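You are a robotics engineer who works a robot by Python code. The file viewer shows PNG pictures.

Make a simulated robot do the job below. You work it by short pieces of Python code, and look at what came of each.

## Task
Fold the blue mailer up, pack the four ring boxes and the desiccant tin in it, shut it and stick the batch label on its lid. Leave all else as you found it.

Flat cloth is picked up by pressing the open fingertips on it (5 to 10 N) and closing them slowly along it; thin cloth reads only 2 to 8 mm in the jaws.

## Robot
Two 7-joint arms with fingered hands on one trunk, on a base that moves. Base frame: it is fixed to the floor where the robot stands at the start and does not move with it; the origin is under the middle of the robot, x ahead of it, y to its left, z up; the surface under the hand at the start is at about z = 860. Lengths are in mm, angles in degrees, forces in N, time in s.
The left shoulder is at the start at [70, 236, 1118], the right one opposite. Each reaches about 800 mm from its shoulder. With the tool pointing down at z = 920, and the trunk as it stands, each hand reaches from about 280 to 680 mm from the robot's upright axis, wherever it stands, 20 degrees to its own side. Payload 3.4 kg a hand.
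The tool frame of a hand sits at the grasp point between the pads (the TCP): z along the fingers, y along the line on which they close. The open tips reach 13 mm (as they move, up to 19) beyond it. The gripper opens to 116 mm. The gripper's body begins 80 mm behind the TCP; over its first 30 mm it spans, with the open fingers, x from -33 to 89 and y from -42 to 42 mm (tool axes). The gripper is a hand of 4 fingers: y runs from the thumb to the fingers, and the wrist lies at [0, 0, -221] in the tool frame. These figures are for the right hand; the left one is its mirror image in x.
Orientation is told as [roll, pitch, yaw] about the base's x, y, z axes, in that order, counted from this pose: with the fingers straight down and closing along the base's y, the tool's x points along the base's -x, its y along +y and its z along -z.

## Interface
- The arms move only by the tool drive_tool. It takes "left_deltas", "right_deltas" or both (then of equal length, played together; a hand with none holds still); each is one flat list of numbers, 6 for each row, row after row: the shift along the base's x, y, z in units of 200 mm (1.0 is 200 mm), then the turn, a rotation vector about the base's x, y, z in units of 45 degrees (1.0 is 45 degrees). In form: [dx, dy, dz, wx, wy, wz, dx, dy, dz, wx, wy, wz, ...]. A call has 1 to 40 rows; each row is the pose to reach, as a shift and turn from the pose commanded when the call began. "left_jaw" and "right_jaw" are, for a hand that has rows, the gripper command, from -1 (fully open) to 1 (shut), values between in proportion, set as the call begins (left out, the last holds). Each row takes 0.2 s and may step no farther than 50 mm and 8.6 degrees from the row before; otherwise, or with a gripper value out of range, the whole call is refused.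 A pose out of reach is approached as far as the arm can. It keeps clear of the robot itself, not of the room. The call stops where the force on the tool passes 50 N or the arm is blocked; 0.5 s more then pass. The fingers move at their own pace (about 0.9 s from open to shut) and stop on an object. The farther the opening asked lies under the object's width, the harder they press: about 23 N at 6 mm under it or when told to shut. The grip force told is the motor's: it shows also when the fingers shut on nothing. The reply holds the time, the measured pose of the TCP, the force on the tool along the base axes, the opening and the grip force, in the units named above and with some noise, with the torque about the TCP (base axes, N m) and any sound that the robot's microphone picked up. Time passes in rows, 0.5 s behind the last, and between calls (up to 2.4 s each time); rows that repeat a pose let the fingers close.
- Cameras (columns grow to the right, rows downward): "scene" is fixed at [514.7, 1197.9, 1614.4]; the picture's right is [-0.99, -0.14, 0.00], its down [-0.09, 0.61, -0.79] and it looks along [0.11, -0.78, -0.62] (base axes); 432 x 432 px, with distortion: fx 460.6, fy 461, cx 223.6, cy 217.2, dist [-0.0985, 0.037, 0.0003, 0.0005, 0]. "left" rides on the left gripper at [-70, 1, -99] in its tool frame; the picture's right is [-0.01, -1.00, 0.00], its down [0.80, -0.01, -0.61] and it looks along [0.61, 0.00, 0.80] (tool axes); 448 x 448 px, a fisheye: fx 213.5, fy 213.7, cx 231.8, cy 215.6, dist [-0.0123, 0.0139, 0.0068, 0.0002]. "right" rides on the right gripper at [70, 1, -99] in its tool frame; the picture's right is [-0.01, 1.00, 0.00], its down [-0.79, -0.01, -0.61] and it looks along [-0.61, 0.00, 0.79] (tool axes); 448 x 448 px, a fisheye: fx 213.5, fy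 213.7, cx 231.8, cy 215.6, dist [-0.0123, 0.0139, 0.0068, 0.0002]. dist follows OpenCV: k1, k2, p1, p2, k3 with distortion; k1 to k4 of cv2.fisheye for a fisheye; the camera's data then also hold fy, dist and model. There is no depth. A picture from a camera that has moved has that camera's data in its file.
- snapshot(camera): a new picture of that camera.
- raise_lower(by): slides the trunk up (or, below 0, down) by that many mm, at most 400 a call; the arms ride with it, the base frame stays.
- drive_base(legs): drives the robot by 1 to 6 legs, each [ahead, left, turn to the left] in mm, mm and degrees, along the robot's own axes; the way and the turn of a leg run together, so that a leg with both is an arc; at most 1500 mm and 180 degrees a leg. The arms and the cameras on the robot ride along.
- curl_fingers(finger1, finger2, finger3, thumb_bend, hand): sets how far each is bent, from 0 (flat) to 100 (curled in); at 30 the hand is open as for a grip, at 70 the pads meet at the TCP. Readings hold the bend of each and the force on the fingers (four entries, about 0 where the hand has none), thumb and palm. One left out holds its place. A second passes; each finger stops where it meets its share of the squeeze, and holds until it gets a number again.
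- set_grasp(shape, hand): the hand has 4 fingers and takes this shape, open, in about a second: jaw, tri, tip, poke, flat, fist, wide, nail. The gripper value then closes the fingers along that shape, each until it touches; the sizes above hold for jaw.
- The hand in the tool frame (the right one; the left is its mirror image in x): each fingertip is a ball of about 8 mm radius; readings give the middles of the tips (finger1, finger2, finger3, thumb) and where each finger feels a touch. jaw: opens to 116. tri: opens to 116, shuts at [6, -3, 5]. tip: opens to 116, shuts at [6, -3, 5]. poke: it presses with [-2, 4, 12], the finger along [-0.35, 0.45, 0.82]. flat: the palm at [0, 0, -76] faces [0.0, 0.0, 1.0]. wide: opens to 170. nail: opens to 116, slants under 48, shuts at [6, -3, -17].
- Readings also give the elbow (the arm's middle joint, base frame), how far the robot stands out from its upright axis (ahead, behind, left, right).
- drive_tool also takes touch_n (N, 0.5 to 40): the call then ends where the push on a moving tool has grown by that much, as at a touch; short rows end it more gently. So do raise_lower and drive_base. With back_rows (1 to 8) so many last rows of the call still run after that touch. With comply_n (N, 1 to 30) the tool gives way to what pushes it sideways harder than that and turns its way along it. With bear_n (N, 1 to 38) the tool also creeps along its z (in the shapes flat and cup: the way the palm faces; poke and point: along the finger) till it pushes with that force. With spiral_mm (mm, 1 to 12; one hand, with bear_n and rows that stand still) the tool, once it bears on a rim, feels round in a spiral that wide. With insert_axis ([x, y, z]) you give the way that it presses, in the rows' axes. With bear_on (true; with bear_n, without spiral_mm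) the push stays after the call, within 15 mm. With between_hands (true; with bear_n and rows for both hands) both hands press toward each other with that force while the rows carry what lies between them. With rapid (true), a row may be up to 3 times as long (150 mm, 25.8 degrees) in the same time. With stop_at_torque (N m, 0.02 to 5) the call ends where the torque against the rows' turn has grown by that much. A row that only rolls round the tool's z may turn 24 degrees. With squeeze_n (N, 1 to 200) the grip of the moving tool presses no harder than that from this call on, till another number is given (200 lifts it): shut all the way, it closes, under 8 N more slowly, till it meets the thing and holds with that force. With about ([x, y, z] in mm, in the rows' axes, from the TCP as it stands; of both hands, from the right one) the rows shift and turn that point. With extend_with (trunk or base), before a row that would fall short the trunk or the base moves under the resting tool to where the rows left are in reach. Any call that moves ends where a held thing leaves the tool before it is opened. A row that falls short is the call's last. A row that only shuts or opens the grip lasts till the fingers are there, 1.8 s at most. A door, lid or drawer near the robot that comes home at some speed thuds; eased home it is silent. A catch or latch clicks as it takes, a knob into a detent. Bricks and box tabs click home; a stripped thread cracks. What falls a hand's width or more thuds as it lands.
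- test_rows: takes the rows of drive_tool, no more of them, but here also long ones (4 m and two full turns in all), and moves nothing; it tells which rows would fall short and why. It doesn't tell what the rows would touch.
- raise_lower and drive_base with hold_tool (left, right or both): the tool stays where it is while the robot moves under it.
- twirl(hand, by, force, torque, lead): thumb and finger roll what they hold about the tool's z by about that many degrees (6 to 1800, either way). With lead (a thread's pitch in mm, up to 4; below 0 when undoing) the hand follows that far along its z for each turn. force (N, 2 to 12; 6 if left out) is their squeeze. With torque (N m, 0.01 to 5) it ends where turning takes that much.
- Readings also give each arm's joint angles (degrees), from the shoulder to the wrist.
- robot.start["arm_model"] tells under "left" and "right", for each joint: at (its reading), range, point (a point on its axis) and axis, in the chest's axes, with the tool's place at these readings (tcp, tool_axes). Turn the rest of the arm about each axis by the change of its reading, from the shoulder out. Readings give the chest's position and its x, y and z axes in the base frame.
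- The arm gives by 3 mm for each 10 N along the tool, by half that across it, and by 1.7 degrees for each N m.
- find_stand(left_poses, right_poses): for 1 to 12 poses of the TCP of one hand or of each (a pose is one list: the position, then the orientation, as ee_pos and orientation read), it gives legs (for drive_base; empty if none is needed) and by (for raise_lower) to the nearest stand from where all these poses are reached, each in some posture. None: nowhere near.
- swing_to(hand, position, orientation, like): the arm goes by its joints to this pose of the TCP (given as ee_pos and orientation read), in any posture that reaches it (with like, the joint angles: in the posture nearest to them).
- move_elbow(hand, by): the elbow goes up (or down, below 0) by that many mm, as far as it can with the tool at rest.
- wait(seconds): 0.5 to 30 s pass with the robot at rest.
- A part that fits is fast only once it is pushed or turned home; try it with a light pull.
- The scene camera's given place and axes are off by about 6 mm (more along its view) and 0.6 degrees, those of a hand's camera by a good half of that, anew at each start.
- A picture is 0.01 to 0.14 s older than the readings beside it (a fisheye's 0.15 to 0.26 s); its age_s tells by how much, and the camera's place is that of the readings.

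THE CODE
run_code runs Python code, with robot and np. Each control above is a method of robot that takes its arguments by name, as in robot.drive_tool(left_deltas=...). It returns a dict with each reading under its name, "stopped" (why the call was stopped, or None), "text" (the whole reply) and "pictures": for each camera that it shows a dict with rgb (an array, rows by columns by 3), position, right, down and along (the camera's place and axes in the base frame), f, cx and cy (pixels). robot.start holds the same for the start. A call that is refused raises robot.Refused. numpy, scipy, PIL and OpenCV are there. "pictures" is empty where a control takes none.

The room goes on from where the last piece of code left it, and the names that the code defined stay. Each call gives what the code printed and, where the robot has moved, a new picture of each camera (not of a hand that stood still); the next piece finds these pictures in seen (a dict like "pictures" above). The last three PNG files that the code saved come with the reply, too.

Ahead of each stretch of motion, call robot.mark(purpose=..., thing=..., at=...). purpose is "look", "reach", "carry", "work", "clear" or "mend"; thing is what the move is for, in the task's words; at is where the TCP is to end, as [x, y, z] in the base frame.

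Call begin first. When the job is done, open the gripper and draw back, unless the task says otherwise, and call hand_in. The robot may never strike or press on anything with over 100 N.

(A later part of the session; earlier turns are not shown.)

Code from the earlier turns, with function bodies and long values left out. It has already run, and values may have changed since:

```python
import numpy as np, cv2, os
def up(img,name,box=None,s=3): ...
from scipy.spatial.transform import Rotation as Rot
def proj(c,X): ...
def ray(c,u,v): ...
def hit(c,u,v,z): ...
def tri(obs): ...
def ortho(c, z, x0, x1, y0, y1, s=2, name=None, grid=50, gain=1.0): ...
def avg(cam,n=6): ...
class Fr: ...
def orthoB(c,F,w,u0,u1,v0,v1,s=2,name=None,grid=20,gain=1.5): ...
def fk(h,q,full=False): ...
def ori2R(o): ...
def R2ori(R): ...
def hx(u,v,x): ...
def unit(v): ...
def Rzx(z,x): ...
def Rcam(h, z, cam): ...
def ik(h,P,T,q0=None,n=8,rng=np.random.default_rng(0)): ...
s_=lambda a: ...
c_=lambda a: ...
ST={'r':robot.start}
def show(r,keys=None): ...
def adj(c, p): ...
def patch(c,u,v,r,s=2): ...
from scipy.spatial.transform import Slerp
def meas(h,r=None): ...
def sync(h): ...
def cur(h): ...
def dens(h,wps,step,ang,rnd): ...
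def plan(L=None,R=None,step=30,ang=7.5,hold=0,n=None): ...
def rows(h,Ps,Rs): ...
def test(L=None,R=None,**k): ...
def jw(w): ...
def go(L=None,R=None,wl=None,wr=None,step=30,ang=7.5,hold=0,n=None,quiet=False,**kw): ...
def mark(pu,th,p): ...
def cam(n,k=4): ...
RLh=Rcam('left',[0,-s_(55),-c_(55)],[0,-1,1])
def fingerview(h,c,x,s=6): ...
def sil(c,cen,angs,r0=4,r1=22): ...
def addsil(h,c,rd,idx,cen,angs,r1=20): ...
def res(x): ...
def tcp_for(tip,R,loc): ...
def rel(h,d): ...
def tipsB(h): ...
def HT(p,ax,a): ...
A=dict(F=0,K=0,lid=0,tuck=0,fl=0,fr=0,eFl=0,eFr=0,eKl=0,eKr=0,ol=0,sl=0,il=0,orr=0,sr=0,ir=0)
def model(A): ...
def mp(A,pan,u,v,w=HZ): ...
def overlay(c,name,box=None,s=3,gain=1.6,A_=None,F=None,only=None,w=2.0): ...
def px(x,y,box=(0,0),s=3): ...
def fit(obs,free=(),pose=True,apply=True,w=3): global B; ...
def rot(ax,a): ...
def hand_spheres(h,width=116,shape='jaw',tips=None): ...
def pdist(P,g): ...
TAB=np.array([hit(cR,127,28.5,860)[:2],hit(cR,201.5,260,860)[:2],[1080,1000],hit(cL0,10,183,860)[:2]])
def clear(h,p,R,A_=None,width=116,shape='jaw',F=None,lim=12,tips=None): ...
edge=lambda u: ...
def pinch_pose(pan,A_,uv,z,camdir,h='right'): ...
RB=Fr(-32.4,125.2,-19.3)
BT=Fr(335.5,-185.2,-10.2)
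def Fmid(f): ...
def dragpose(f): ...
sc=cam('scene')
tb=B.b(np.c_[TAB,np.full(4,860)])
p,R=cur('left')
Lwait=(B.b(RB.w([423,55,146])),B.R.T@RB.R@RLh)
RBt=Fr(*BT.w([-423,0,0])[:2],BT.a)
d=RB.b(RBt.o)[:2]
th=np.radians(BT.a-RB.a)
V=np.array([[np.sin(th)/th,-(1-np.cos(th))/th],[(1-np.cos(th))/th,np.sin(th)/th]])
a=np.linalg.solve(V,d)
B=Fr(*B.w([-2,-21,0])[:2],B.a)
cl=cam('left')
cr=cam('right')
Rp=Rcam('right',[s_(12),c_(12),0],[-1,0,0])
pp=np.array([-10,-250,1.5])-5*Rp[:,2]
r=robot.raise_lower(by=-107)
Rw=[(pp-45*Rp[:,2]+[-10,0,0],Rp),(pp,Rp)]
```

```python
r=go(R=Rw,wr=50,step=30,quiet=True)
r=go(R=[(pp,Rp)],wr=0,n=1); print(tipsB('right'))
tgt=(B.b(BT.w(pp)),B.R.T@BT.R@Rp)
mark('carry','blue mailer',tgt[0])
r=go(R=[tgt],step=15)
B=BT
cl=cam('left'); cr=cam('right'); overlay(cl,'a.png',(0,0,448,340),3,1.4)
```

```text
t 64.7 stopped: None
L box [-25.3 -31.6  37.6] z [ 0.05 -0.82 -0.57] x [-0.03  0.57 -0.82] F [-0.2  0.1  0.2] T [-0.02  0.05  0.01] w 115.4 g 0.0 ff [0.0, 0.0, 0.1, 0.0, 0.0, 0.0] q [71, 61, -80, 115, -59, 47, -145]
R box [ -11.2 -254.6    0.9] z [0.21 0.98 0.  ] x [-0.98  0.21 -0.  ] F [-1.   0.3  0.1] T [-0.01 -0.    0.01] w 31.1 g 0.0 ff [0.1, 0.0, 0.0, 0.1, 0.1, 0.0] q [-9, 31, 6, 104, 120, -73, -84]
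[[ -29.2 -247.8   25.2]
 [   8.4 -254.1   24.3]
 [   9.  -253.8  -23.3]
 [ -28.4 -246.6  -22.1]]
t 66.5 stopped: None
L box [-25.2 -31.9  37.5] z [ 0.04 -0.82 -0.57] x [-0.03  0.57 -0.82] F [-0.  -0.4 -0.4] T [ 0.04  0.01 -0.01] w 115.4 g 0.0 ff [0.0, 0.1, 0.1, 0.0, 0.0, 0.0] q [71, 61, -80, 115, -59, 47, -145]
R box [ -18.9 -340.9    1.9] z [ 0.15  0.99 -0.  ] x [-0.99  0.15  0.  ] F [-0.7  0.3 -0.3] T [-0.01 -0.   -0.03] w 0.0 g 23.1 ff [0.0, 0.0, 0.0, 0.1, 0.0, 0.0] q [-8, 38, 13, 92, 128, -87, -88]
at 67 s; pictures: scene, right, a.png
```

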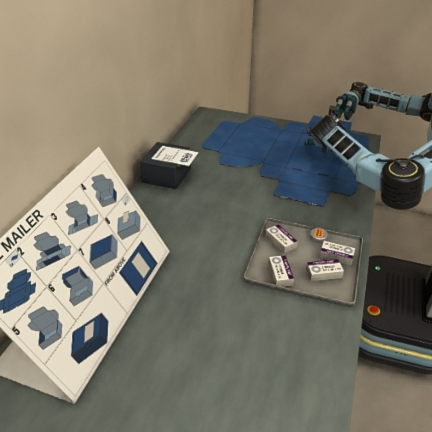

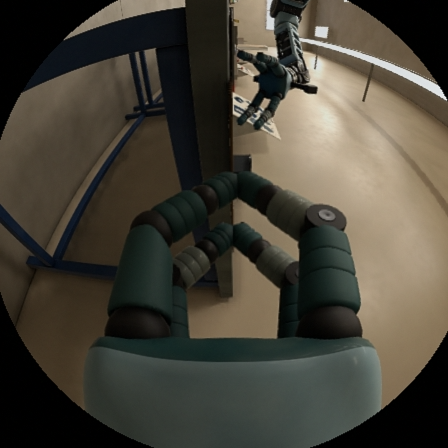

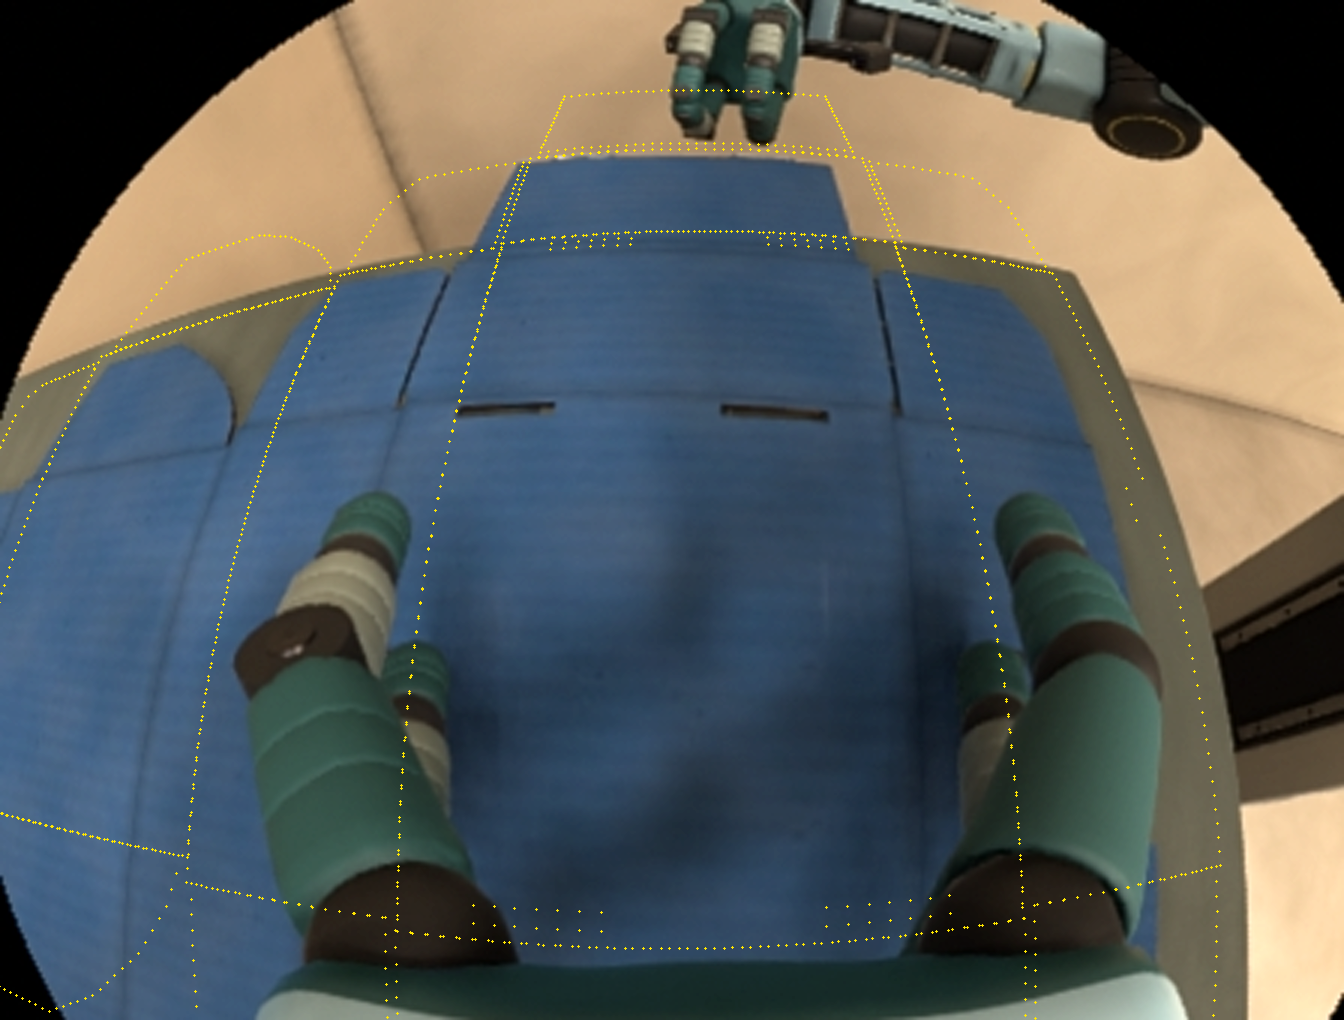

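```python
def grip(h,w,**kw):
    r=robot.drive_tool(**{h+'_deltas':[0]*6,h+'_jaw':jw(w)},**kw); ST['r']=r; return r
fit([(cl,'base',(57,-114.2),px(458,413)),(cl,'base',(26,-114.2),px(554,406)),(cl,'base',(-26,-114.2),px(722,409)),(cl,'base',(-57,-114.2),px(828,416)),(cl,'lid',(151,-111),px(231,442)),(cl,'F',(-150.5,-117.5),px(1090,444))])
print(BT.b(B.o),B.a)
mark('mend','blue mailer',pp)
r=go(R=[(pp,Rp)],wr=36,step=15,quiet=True)
r=grip('right',0); show(r); print(tipsB('right'))
```

```text
fit [25.9 87.3 -3. ] {} res [-0.3 -0.6 -0.7  0.4  1.  -0.   0.2 -0.2 -0.5 -0.   0.2  0. ]
[25.92807469 87.28471282  0.        ] -13.20685215199756
t 70.3 stopped: None
L box [-23.7 -34.9  37.6] z [ 0.04 -0.82 -0.57] x [-0.03  0.57 -0.82] F [0.4 0.5 0.1] T [-0.02  0.03  0.04] w 115.4 g 0.0 ff [0.0, 0.1, 0.1, 0.0, 0.0, 0.0] q [71, 61, -80, 115, -59, 47, -145]
R box [ -12.2 -255.6    3. ] z [0.2  0.98 0.  ] x [-0.98  0.2   0.  ] F [ 0.5 -0.4  0.6] T [ 0.03 -0.09 -0.05] w 0.0 g 23.0 ff [19.6, 21.5, 19.2, 0.0, 21.9, 0.0] q [-8, 31, 6, 104, 120, -73, -84]
  >> right_touch: [[19.6, 3.3, 3.2], [-18.9, 3.3, 4.6], [-19.0, -0.7, 3.9], [19.2, -0.1, 4.7]]
[[ -30.4 -247.7   11.1]
 [   7.8 -253.7   10. ]
 [   7.  -256.1   -2.3]
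 [ -30.9 -248.    -1.9]]
at 70 s; pictures: scene, right
```

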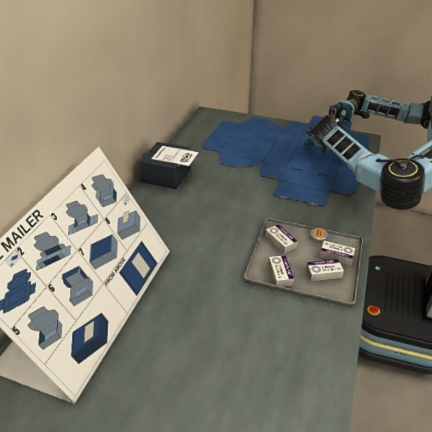

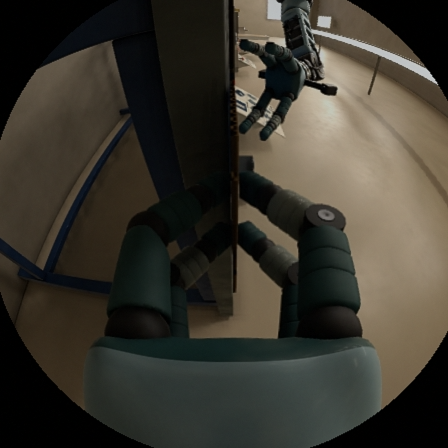

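```python
tgt=(B.b(BT.w(pp)),B.R.T@BT.R@Rp)
mark('carry','blue mailer',tgt[0])
Lp=(B.b(BT.w([0,55,34])),B.R.T@BT.R@RLh)
r=go(L=[Lp],R=[tgt],wl=30,step=14,quiet=True)
B=BT
r=go(L=[([0,55,30],RLh)],n=1,hold=3,bear_n=22,bear_on=True,insert_axis=[0,0,-1])
cl=cam('left'); overlay(cl,'a.png',(0,0,448,340),3,1.4)
```

```text
off left 6.0 0.7
t 73.8 stopped: None
L box [ 1.5 54.9 29.7] z [ 0.   -0.82 -0.57] x [ 0.    0.57 -0.82] F [ 0.7 -1.4 27. ] T [-0.01  0.23 -0.05] w 29.8 g 0.0 ff [0.1, 10.1, 17.0, 0.0, 0.1, 0.1] q [70, 61, -80, 114, -59, 47, -146]
R box [ -12.3 -255.4    0.3] z [0.21 0.98 0.  ] x [-0.98  0.21 -0.  ] F [ 2.   1.1 -0.6] T [-0.   -0.11  0.  ] w 0.0 g 22.7 ff [21.2, 22.8, 20.7, 0.0, 23.5, 0.1] q [-8, 38, 13, 92, 128, -87, -88]
  >> left_touch: [-, [22.7, 25.3, 14.0], [23.1, -25.0, 12.5], -]
  >> right_touch: [[18.8, 3.3, 4.2], [-19.6, 2.9, 4.9], [-18.7, 0.5, 4.7], [19.0, -0.3, 3.4]]
at 74 s; pictures: scene, right, left, a.png
```

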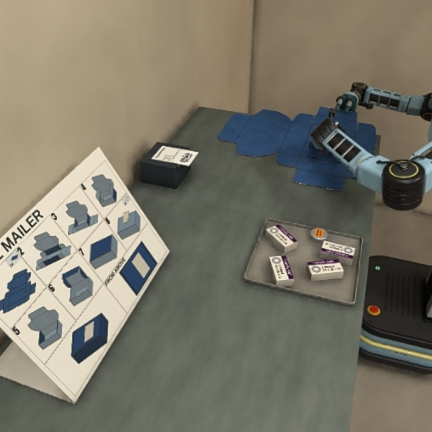

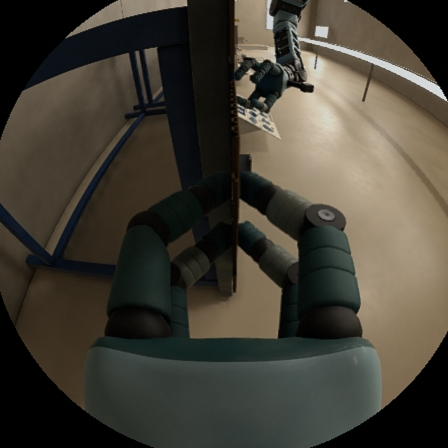

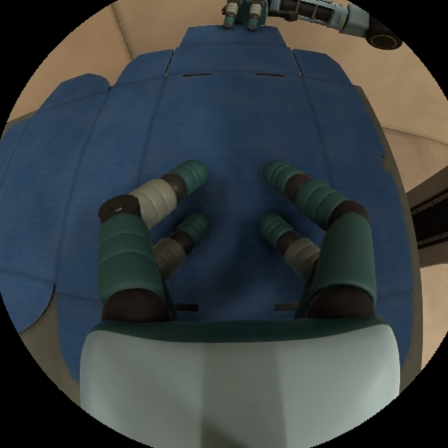

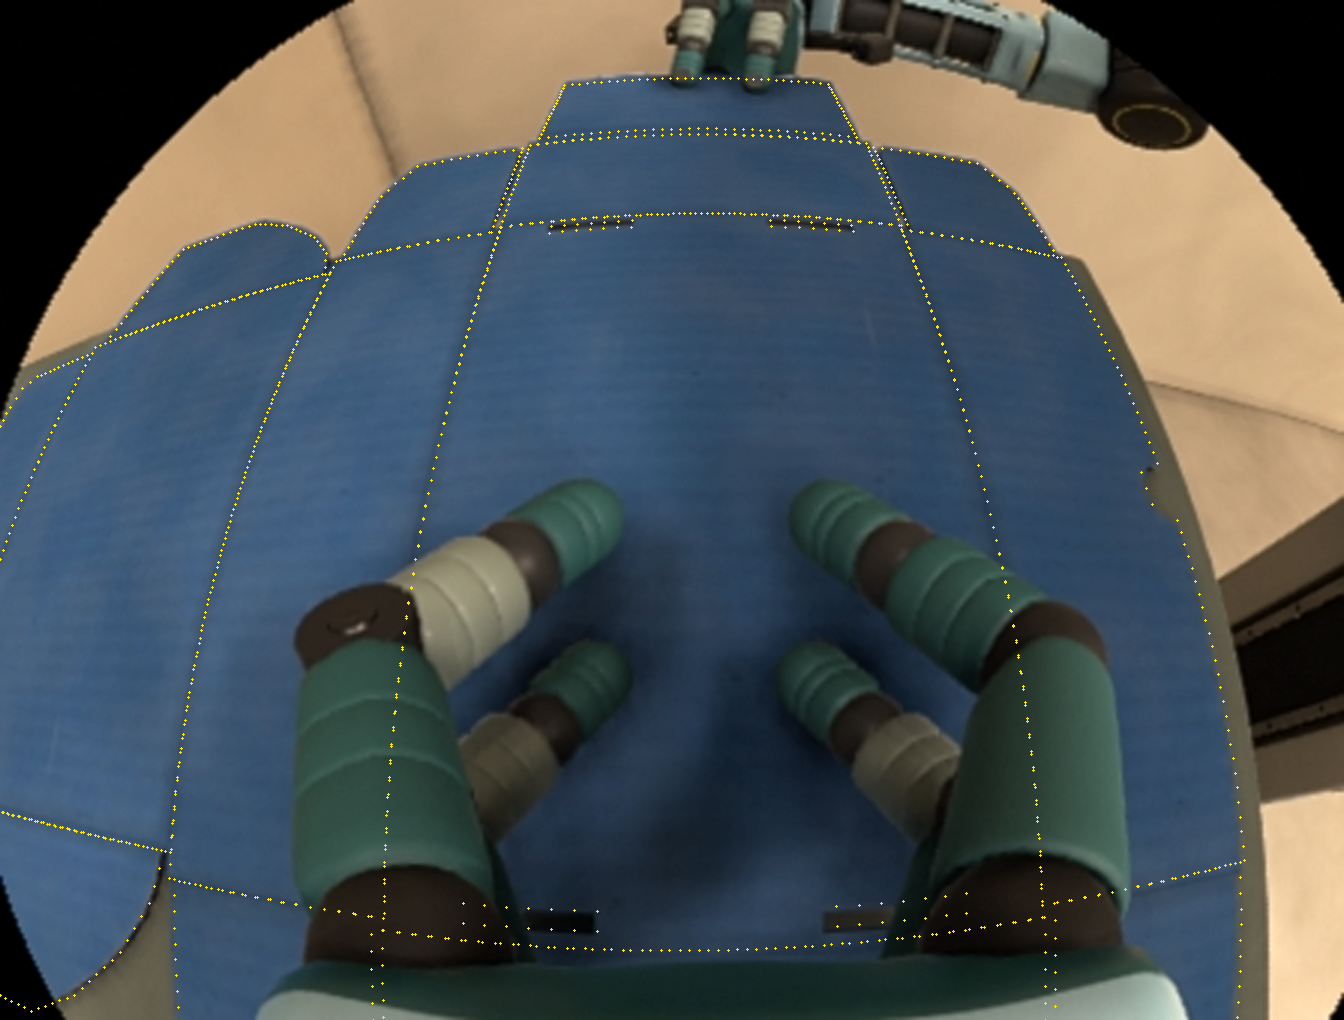

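```python
def Fpose(a): a_=dict(A); a_['F']=a; return pinch_pose('eFr',a_,(-115,-170),[s_(20),c_(20),0],[-1,0,0])
pF,RF=Fpose(0)
Rw=[(np.array([-20,-262,1.5]),Rp),(pF-75*RF[:,2],RF),(pF,RF)]
P_,R_=plan(None,Rw,step=10)['right']
for p,R in zip(P_[::3],R_[::3]): print(B.b(p).round(),clear('right',B.b(p),B.R.T@R,width=40,lim=8))
test(None,Rw+[Fpose(a) for a in range(10,121,10)])
for a in (100,110,120):
    a_=dict(A); a_['F']=a; print(a,clear('left',np.array([1.5,55,29.5]),RLh,a_,30),clear('left',np.array([1.5,55,29.5]),RLh,a_,0))
```

```text
[ -19. -261.    1.] []
[ -48. -258.    1.] []
[ -78. -254.    1.] []
[-108. -250.    1.] []
[-137. -246.    1.] []
[-134. -222.    1.] []
[-124. -193.    1.] []
TEST 23 every row is in reach
right fingertips at the last pose, as now bent (base frame): [[264.0, -339.0, 906.0], [243.0, -348.0, 875.0], [233.0, -347.0, 881.0], [253.0, -337.0, 912.0]]
100 [('base', 'tip0', 0.1), ('F', 'prox2', 5.2), ('table', 'tip0', 3.1)] [('base', 'tip0', 0.1), ('table', 'tip0', 3.1)]
110 [('base', 'tip0', 0.1), ('F', 'prox2', -7.1), ('eFl', 'prox3', 9.5), ('table', 'tip0', 3.1)] [('base', 'tip0', 0.1), ('F', 'prox2', 2.8), ('table', 'tip0', 3.1)]
120 [('base', 'tip0', 0.1), ('F', 'mid2', -10.0), ('eFl', 'prox3', -0.3), ('table', 'tip0', 3.1)] [('base', 'tip0', 0.1), ('F', 'prox2', -9.5), ('eFl', 'palm', 1.0), ('table', 'tip0', 3.1)]
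at 74 s; pictures: scene
```

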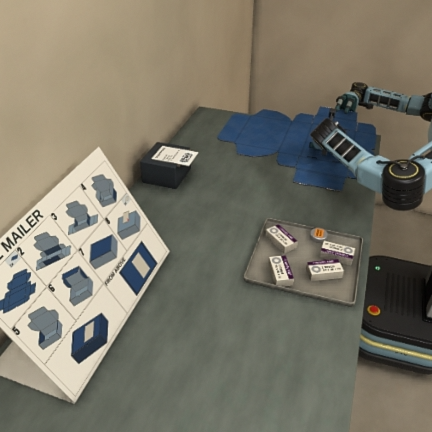

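```python
mark('reach','blue mailer',pF)
r=grip('right',36)
r=go(R=Rw,step=25,quiet=True)
r=grip('right',0); show(r)
def mom(h,hinge,ax):
    r=ST['r']; p=B.b(r[h+'_ee_pos']); F=np.array(r[h+'_contact_force'])@B.R; T=np.array(r[h+'_torque'])@B.R
    return round(float((T+np.cross((p-hinge)/1000,F))@np.array(ax)),3)
print('M',mom('right',np.array([-77.5,0,1.5]),[0,1,0]))
mark('work','blue mailer',Fpose(90)[0])
r=go(R=[Fpose(a) for a in range(5,41,5)],ang=6); print('M',mom('right',np.array([-77.5,0,1.5]),[0,1,0]))
A['F']=40
cl=cam('left'); overlay(cl,'a.png',(0,0,448,340),3,1.4)
```

```text
t 81.6 stopped: None
L box [ 1.5 55.1 29.8] z [ 0.   -0.82 -0.57] x [ 0.    0.57 -0.82] F [ 0.2 -1.8 20.3] T [-0.01  0.16 -0.06] w 30.0 g 0.0 ff [0.1, 6.3, 13.9, 0.1, 0.0, 0.1] q [70, 60, -80, 114, -60, 46, -145]
R box [-116.9 -174.     1.6] z [ 0.34  0.94 -0.  ] x [-0.94  0.34 -0.  ] F [ 1.2  4.2 -0.5] T [-0.04  0.   -0.07] w 0.0 g 23.0 ff [20.7, 21.0, 20.1, 0.0, 22.3, 0.1] q [-40, 22, 22, 126, 120, -74, -89]
  >> left_touch: [-, [23.5, 25.7, 13.1], [23.2, -24.8, 13.8], -]
  >> right_touch: [[19.2, 2.9, 3.6], [-19.0, 1.7, 4.3], [-19.1, -1.4, 3.7], [19.3, 0.0, 4.0]]
M -0.017
t 83.7 stopped: None
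L box [ 1.8 55.3 29.9] z [-0.   -0.82 -0.57] x [-0.    0.57 -0.82] F [ 0.9 -1.2 21.9] T [0.   0.21 0.01] w 29.2 g 0.1 ff [0.0, 6.9, 14.2, 0.0, 0.0, 0.0] q [70, 60, -80, 114, -59, 47, -145]
R box [-107.8 -174.6   26.7] z [ 0.27  0.94 -0.22] x [-0.73  0.34  0.6 ] F [-0.4  4.  -3.7] T [-0.11 -0.23  0.11] w 0.0 g 23.3 ff [19.3, 24.2, 19.3, 0.1, 26.5, 0.0] q [-42, 41, 26, 133, 120, -65, -39]
  >> left_touch: [-, [23.2, 24.4, 14.0], [22.5, -25.2, 13.5], -]
  >> right_touch: [[19.0, 2.7, 3.7], [-19.0, 2.9, 4.2], [-18.8, 0.0, 4.9], [18.5, -1.4, 4.6]]
M -0.356
at 84 s; pictures: scene, right, a.png
```

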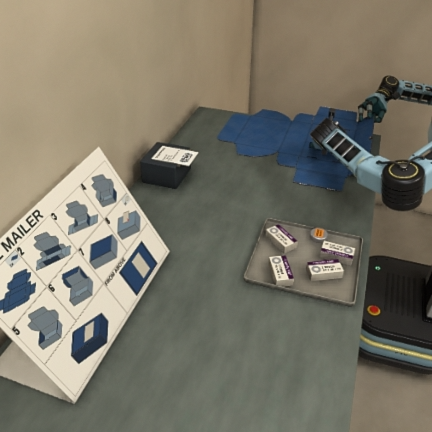

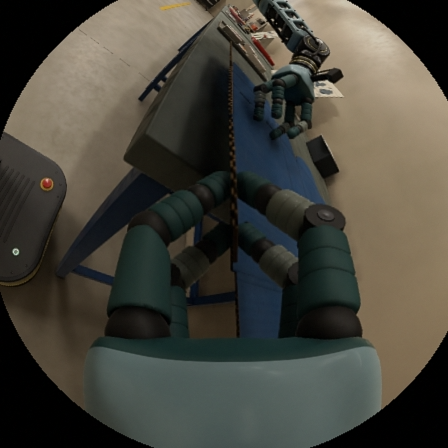

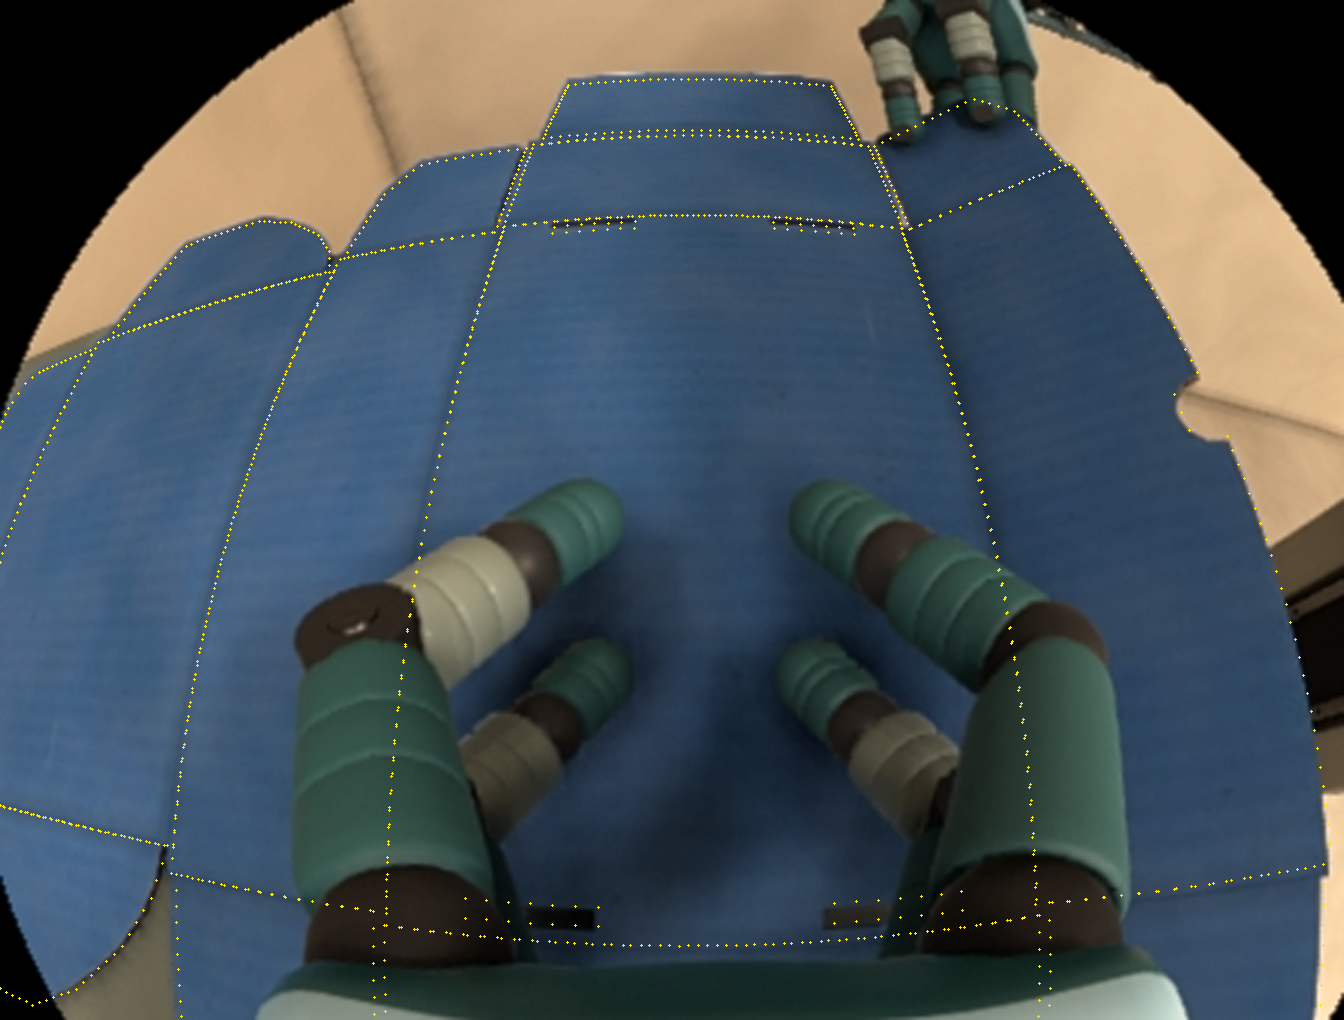

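```python
r=go(L=[([2,55,27],RLh),([22,55,27],RLh)],wl=0,step=5,bear_n=8,insert_axis=[0,0,-1],quiet=True)
r=go(L=[(rel('left',[0,0,0]),None)],n=1,hold=2,bear_n=20,bear_on=True,insert_axis=[0,0,-1],quiet=True)
mark('work','blue mailer',Fpose(112)[0])
r=go(R=[Fpose(a) for a in range(46,113,6)],ang=6.5); print('M',mom('right',np.array([-77.5,0,1.5]),[0,1,0]))
A['F']=112
cl=cam('left'); overlay(cl,'a.png',(0,0,448,340),3,1.4)
```

```text
off left 2.4 0.9
  off left 3.0 0.5
t 89.4 stopped: None
L box [20.5 56.9 29.4] z [-0.01 -0.82 -0.57] x [-0.02  0.57 -0.82] F [-3.9 -1.8 19.4] T [0.02 0.28 0.03] w 0.2 g 23.3 ff [0.1, 0.1, 0.0, 0.0, 0.0, 0.0] q [70, 58, -79, 109, -58, 50, -147]
R box [ -61.9 -173.9   39.5] z [-0.13  0.94 -0.32] x [0.35 0.34 0.87] F [-0.1  1.4  2.2] T [ 0.02 -0.2   0.07] w 0.0 g 23.5 ff [19.6, 24.7, 20.1, 0.0, 25.0, 0.0] q [6, 71, -17, 112, 140, -72, 27]
  >> right_touch: [[18.3, 3.3, 4.0], [-19.0, 3.0, 4.9], [-17.6, -0.6, 3.6], [18.7, -0.8, 3.9]]
M -0.24
at 89 s; pictures: scene, right, left, a.png
```

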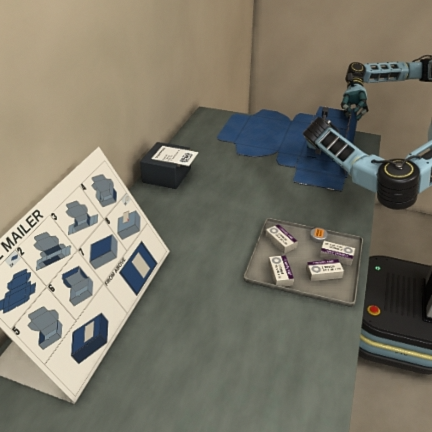

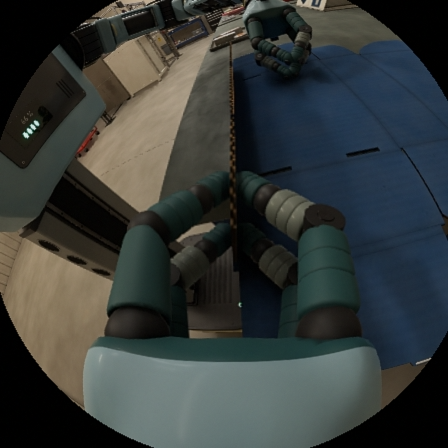

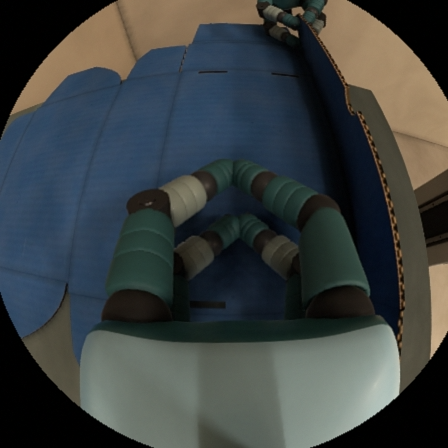

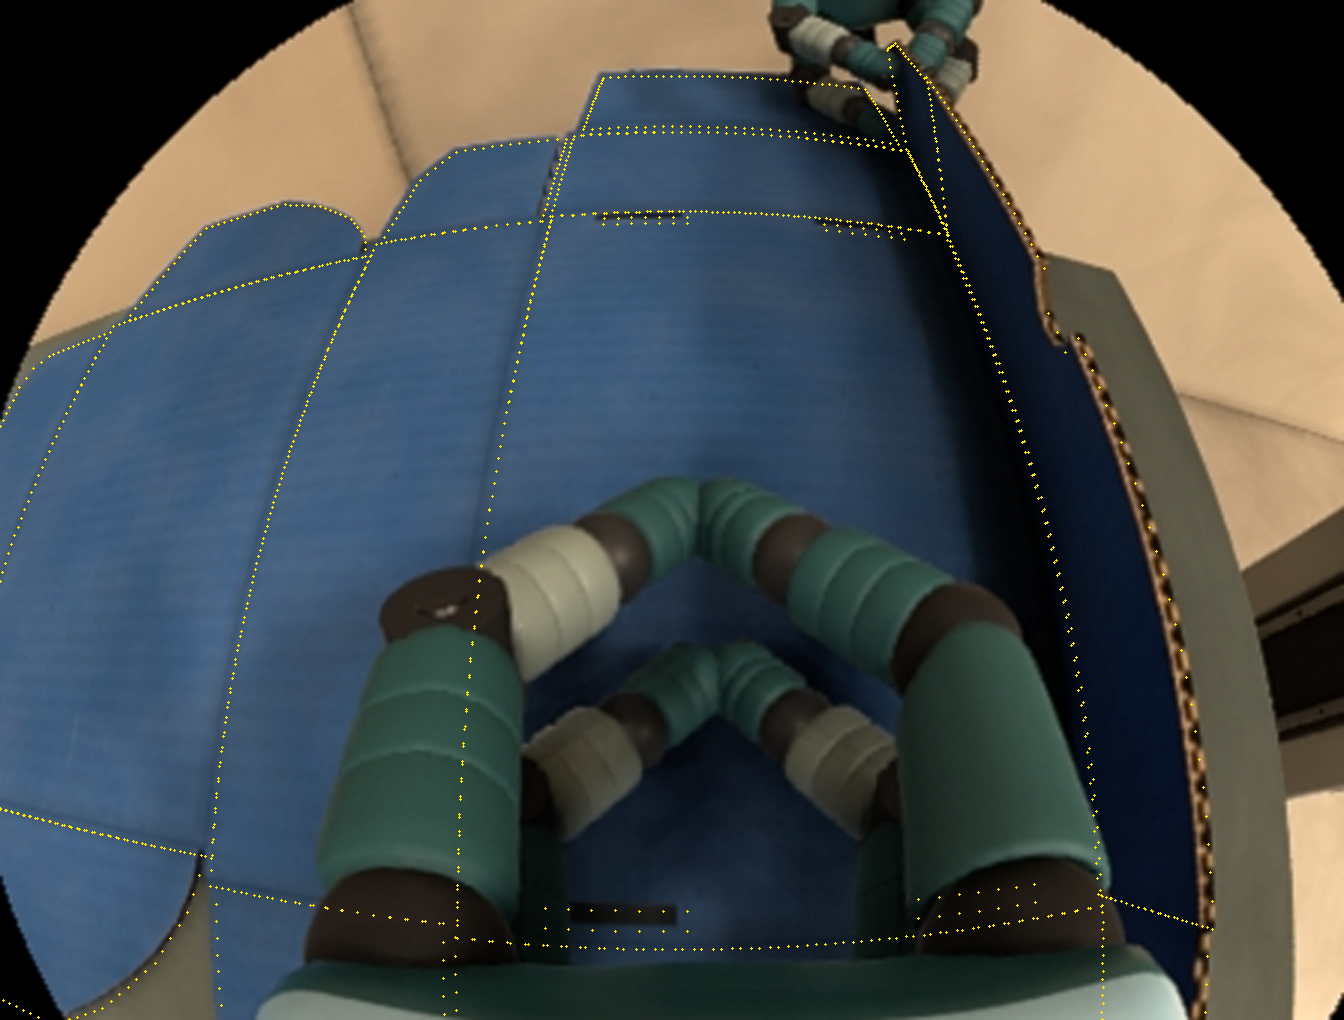

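```python
def momavg(h,hinge,ax,n=8):
    o=[]
    for i in range(n):
        r=robot.snapshot(camera=h)
        if h+'_torque' not in r: return mom(h,hinge,ax)
        ST['r']=r; o.append(mom(h,hinge,ax))
    return np.round(np.mean(o),3),np.round(np.std(o),3)
HF=np.array([-77.5,0,1.5])
print(momavg('right',HF,[0,1,0]))
r=go(R=[Fpose(a) for a in (106,100,94,89)],ang=6.5); print('M',momavg('right',HF,[0,1,0]))
```

```text
-0.24
t 90.7 stopped: None
L box [20.5 56.9 29.4] z [-0.01 -0.82 -0.57] x [-0.01  0.57 -0.82] F [-2.7 -2.2 19.1] T [-0.05  0.22  0.04] w 0.2 g 23.3 ff [0.0, 0.0, 0.0, 0.0, 0.1, 0.0] q [70, 58, -79, 108, -58, 49, -147]
R box [ -80.2 -174.8   40.6] z [ 0.    0.94 -0.34] x [-0.02  0.34  0.94] F [-0.7  2.7  3.6] T [-0.01 -0.14  0.  ] w 0.0 g 23.2 ff [20.8, 23.8, 21.0, 0.1, 23.6, 0.1] q [-23, 72, 9, 122, 137, -64, 6]
  >> right_touch: [[19.5, 2.4, 4.3], [-19.1, 2.7, 4.2], [-19.3, 0.0, 3.8], [18.8, -1.4, 3.4]]
M -0.162
at 91 s; pictures: scene, right
```

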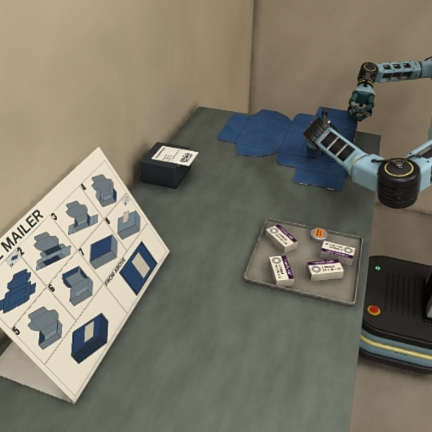

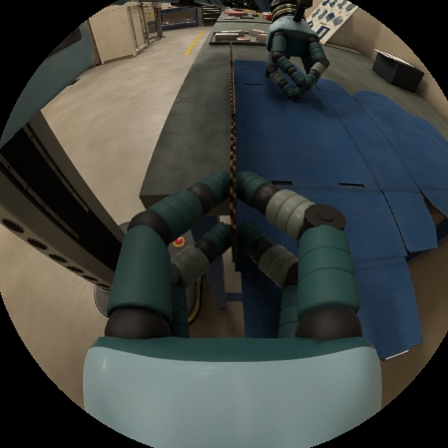

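```python
r=grip('right',100); show(r)
cr=cam('right'); cl=cam('left'); A['F']=50
overlay(cr,'a.png',(0,0,448,340),3,1.6,only=['F','eFr','eFl','base']); overlay(cl,'b.png',(0,0,448,340),3,1.4,only=['F','eFr','eFl','base'])
```

```text
t 93.6 stopped: None
L box [20.6 56.8 29.3] z [-0.01 -0.82 -0.57] x [-0.02  0.57 -0.82] F [-3.8  0.2 19.8] T [0.05 0.28 0.  ] w 0.2 g 22.7 ff [0.0, 0.1, 0.0, 0.0, 0.0, 0.1] q [70, 58, -79, 108, -58, 49, -147]
R box [ -80.  -174.7   40.9] z [ 0.    0.94 -0.34] x [-0.02  0.34  0.94] F [ 0.4 -0.9 -0.6] T [-0.02  0.03 -0.03] w 100.6 g 0.1 ff [0.0, 0.1, 0.1, 0.0, 0.0, 0.0] q [-23, 72, 9, 122, 137, -64, 6]
at 94 s; pictures: scene, right, a.png, b.png
```

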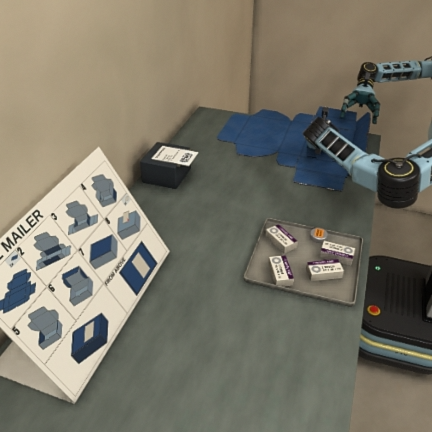

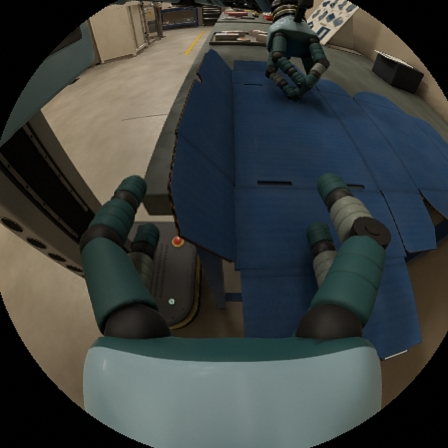

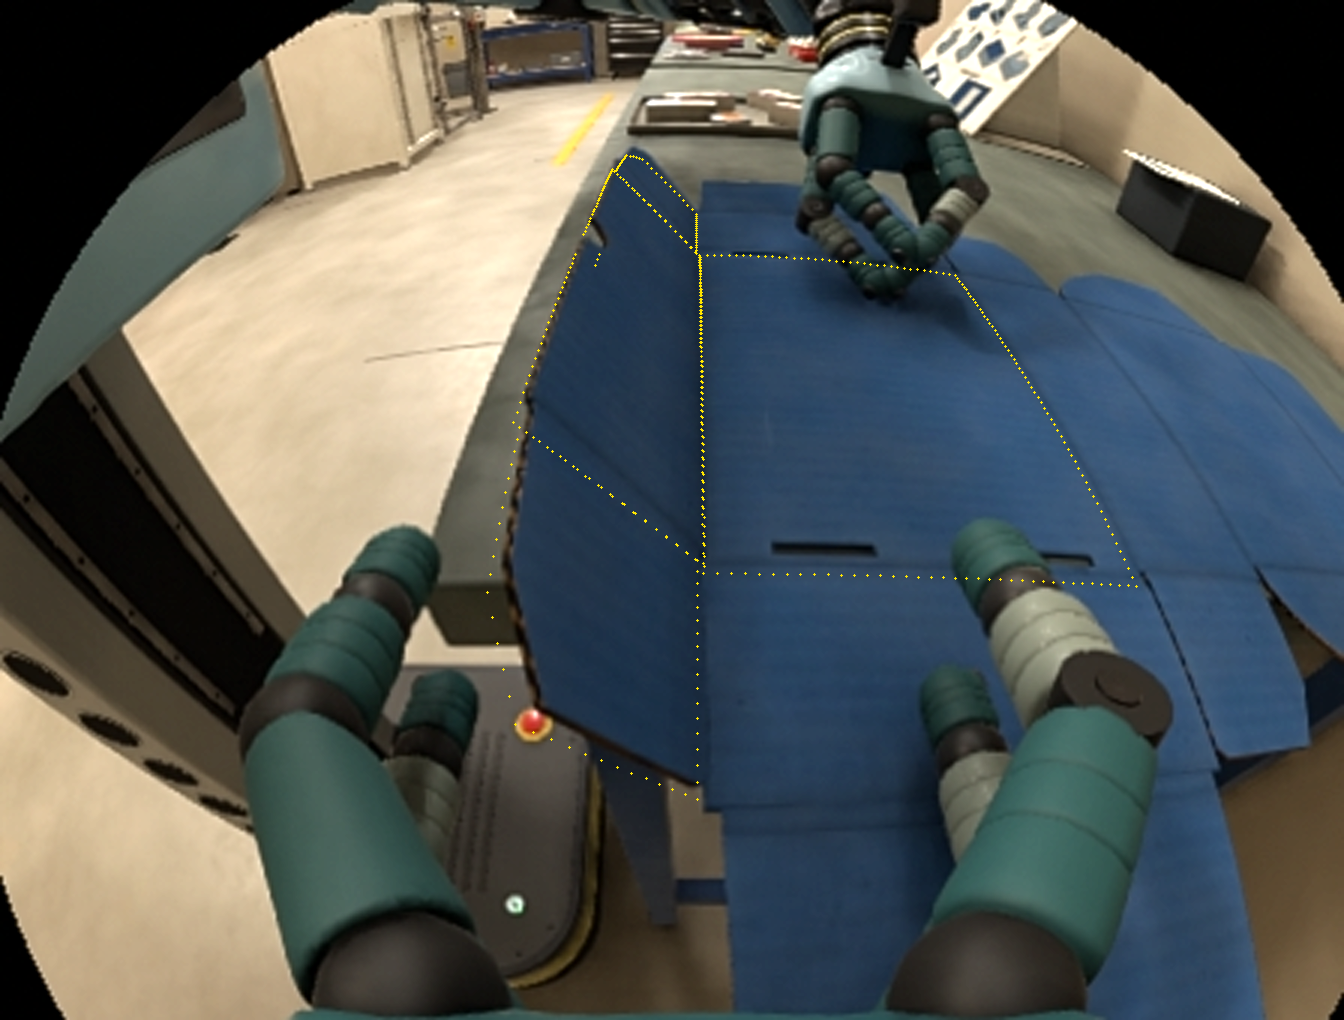

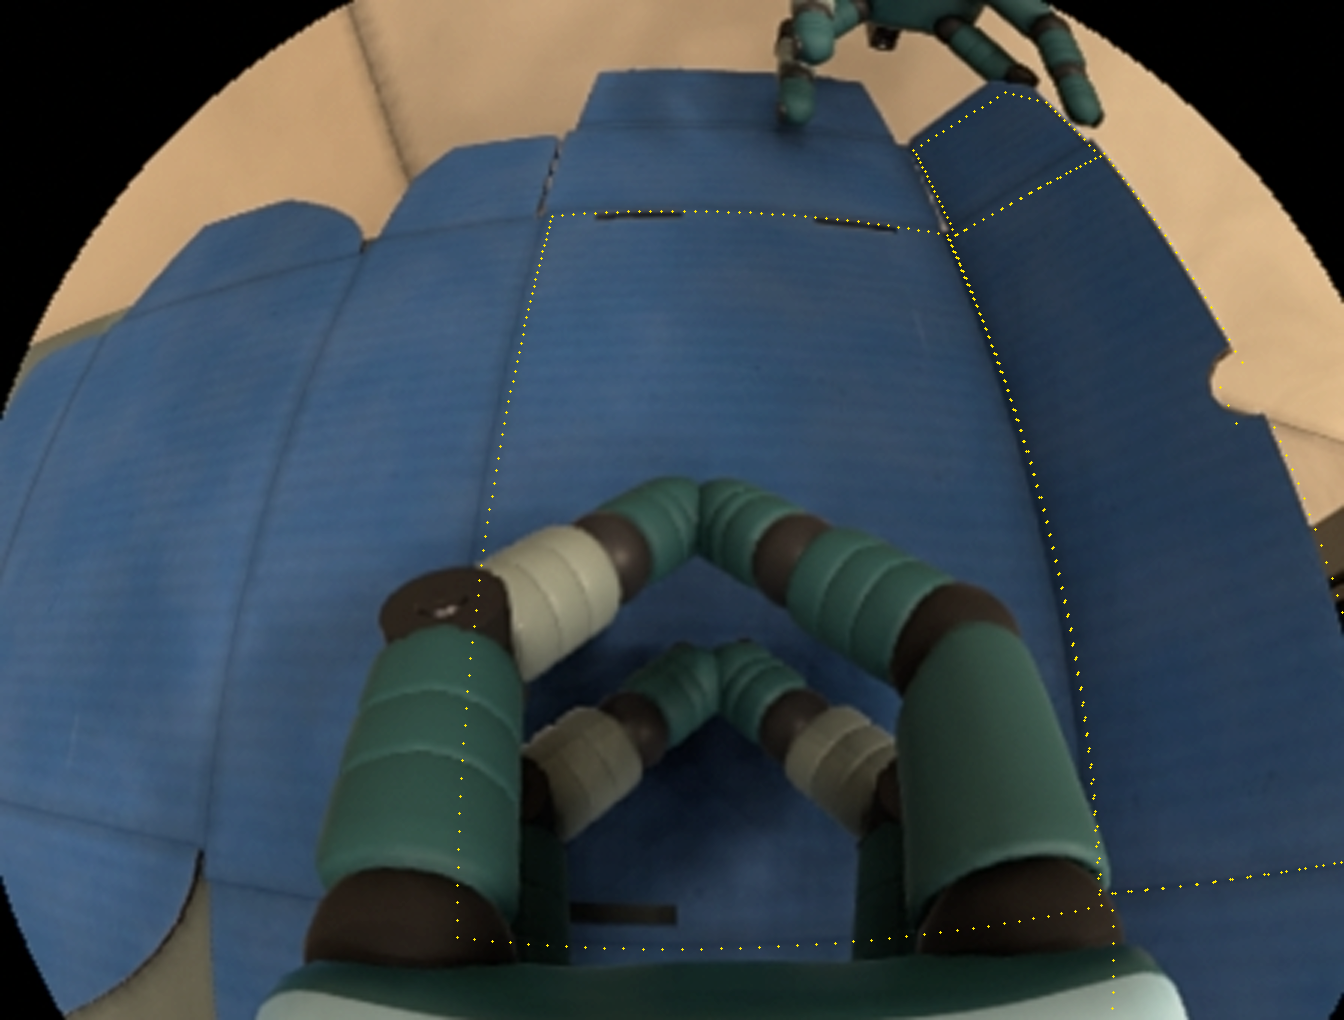

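```python
fit([(cr,'F',(-150.5,-117.5,1.5),px(529,401)),(cr,'base',(-57,-114.2),px(772,549)),(cr,'base',(-26,-114.2),px(876,550)),(cr,'base',(57,-114.2),px(1092,561)),(cl,'base',(57,-114.2),px(597,217)),(cl,'base',(26,-114.2),px(683,214)),(cl,'base',(26,114.2),px(677,914)),(cl,'lid',(151,-111),px(363,250))],free=['F'])
def Kpose(a,out=0,dv=0,psi=36):
    a_=dict(A); a_['K']=a; a_['lid']=0; a_['fr']=0
    z=np.array([s_(psi)*c_(out),c_(psi)*c_(out),s_(out)])
    return pinch_pose('fr',a_,(233,-155+dv),z,[1,-0.7,0])
q0=ST['r']['right_joint angles']
for a,o in ((0,0),(30,0),(60,0),(90,0),(120,5),(140,10),(155,15),(170,20)):
    p,R=Kpose(a,o); a_=dict(A); a_['K']=a
    print(a,p.round(),clear('right',p,R,a_,3,lim=15))
pK,RK=Kpose(0)
p,R=cur('right')
Rm=Slerp([0,1],Rot.from_matrix([R,RK]))
Rw=[(p+[5,-40,50],R),(np.array([90,-225,105]),Rm(0.6).as_matrix()),(pK-50*RK[:,2]+[0,0,55],RK),(pK-45*RK[:,2],RK),(pK,RK)]
P_,R_=plan(None,Rw,step=10)['right']
for p,R in zip(P_[::4],R_[::4]): print(B.b(p).round(),clear('right',B.b(p),B.R.T@R,width=45,lim=12))
test(None,Rw+[Kpose(a,max(0,(a-100)/4)) for a in range(10,171,10)])
```

```text
fit [ 2.   1.2 -0.3] {'F': np.float64(53.8)} res [ 1.   2.3  0.8  1.1 -1.3  1.6 -0.4  1.8  1.   1.2  0.3  1.7 -0.6  4.2
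  1.3  0.9]
0 [ 230. -159.    2.] [('fr', 'tip0', 0.0), ('ir', 'wrist', 9.6), ('table', 'tip1', 11.1)]
30 [ 210. -159.   78.] [('fr', 'tip3', -0.0), ('ir', 'wrist', 9.2)]
60 [ 154. -159.  134.] [('fr', 'tip2', 0.0), ('ir', 'wrist', 8.3)]
90 [  78. -159.  154.] [('fr', 'tip2', -0.0), ('ir', 'wrist', 7.4)]
120 [   2. -159.  134.] [('fr', 'tip3', -0.1), ('ir', 'wrist', 9.9)]
140 [ -39. -159.  100.] [('fr', 'tip3', -0.2)]
155 [ -60. -159.   67.] [('fr', 'tip3', -0.4), ('orr', 'prox2', 8.0), ('sr', 'prox2', 10.7), ('ir', 'prox2', 12.9)]
170 [ -73. -159.   30.] [('fr', 'tip3', -0.7), ('eFr', 'tip3', -7.8), ('orr', 'prox2', -12.0), ('sr', 'prox2', -9.3), ('ir', 'prox3', -12.0)]
[ -79. -183.   48.] [('eFr', 'tip2', 0.3)]
[ -76. -207.   79.] []
[ -50. -218.   93.] []
[ -11. -220.   96.] []
[  28. -222.  100.] []
[  67. -224.  103.] []
[ 105. -222.   98.] []
[ 140. -213.   83.] []
[ 176. -205.   67.] []
[ 201. -199.   45.] []
[ 203. -196.    6.] [('ir', 'block', 8.0)]
[ 224. -167.    2.] []
TEST 44 every row is in reach
right fingertips at the last pose, as now bent (base frame): [[221.0, -317.0, 947.0], [254.0, -301.0, 941.0], [250.0, -329.0, 829.0], [217.0, -345.0, 834.0]]
at 94 s; pictures: scene
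```

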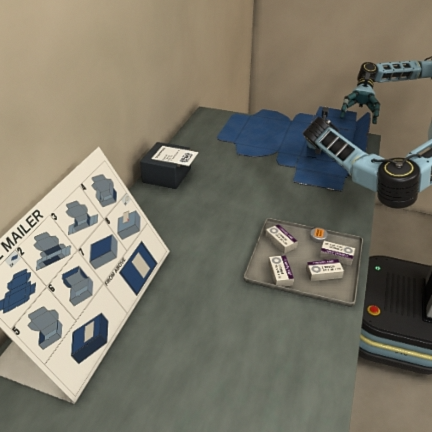

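```python
mark('reach','blue mailer',pK)
r=go(R=Rw,wr=60,step=32,ang=8,quiet=True)
r=grip('right',0); show(r)
HK=np.array([77.5,0,1.5])
ff=r['right_finger forces']
if min(ff[0],ff[1])>8:
    mark('work','blue mailer',Kpose(84)[0])
    r=go(R=[Kpose(a,0,min(2,a/15)) for a in range(6,85,6)],ang=6.2,step=20); print('M',mom('right',HK,[0,-1,0]))
    A['K']=75; A['lid']=9; A['fr']=12
cl=cam('left'); cr=cam('right'); overlay(cl,'a.png',(0,0,448,340),3,1.4); overlay(cam('scene'),'b.png',(220,20,432,220),6,1.5)
```

```text
t 100.9 stopped: None
L box [18.5 55.9 29.3] z [-0.   -0.82 -0.57] x [-0.02  0.57 -0.82] F [-4.3 -0.8 21. ] T [0.04 0.24 0.03] w 0.2 g 23.0 ff [0.0, 0.0, 0.1, 0.1, 0.0, 0.0] q [70, 58, -79, 109, -58, 49, -147]
R box [ 230.9 -158.4    1.6] z [0.59 0.81 0.  ] x [ 0.81 -0.59  0.  ] F [0.8 0.8 1. ] T [-0.    0.01  0.01] w 0.2 g 23.0 ff [21.1, 20.4, 19.8, 0.0, 22.5, 0.0] q [34, 31, -30, 64, 135, -45, 84]
  >> right_touch: [[18.6, 1.7, 4.1], [-19.0, 1.5, 4.0], [-18.8, -2.3, 3.8], [18.3, -1.1, 4.3]]
t 104.4 stopped: None
L box [18.5 55.9 29.3] z [-0.   -0.82 -0.57] x [-0.02  0.57 -0.82] F [-3.2  0.6 21.8] T [0.05 0.22 0.  ] w 0.2 g 22.9 ff [0.1, 0.0, 0.1, 0.1, 0.1, 0.0] q [70, 58, -79, 109, -58, 49, -147]
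R box [  95.  -158.9  154.1] z [0.07 0.81 0.59] x [ 0.07 -0.59  0.8 ] F [ 2.4 -4.2  2.1] T [ 0.04 -0.14 -0.07] w 0.2 g 23.3 ff [21.7, 23.1, 18.7, 0.0, 23.9, 0.0] q [24, 17, -1, 75, 142, -83, 13]
  >> right_touch: [[18.2, 1.8, 4.2], [-18.7, 2.2, 4.0], [-18.8, -0.9, 3.7], [19.4, -1.0, 3.8]]
M -0.196
at 104 s; pictures: scene, right, a.png, b.png
```

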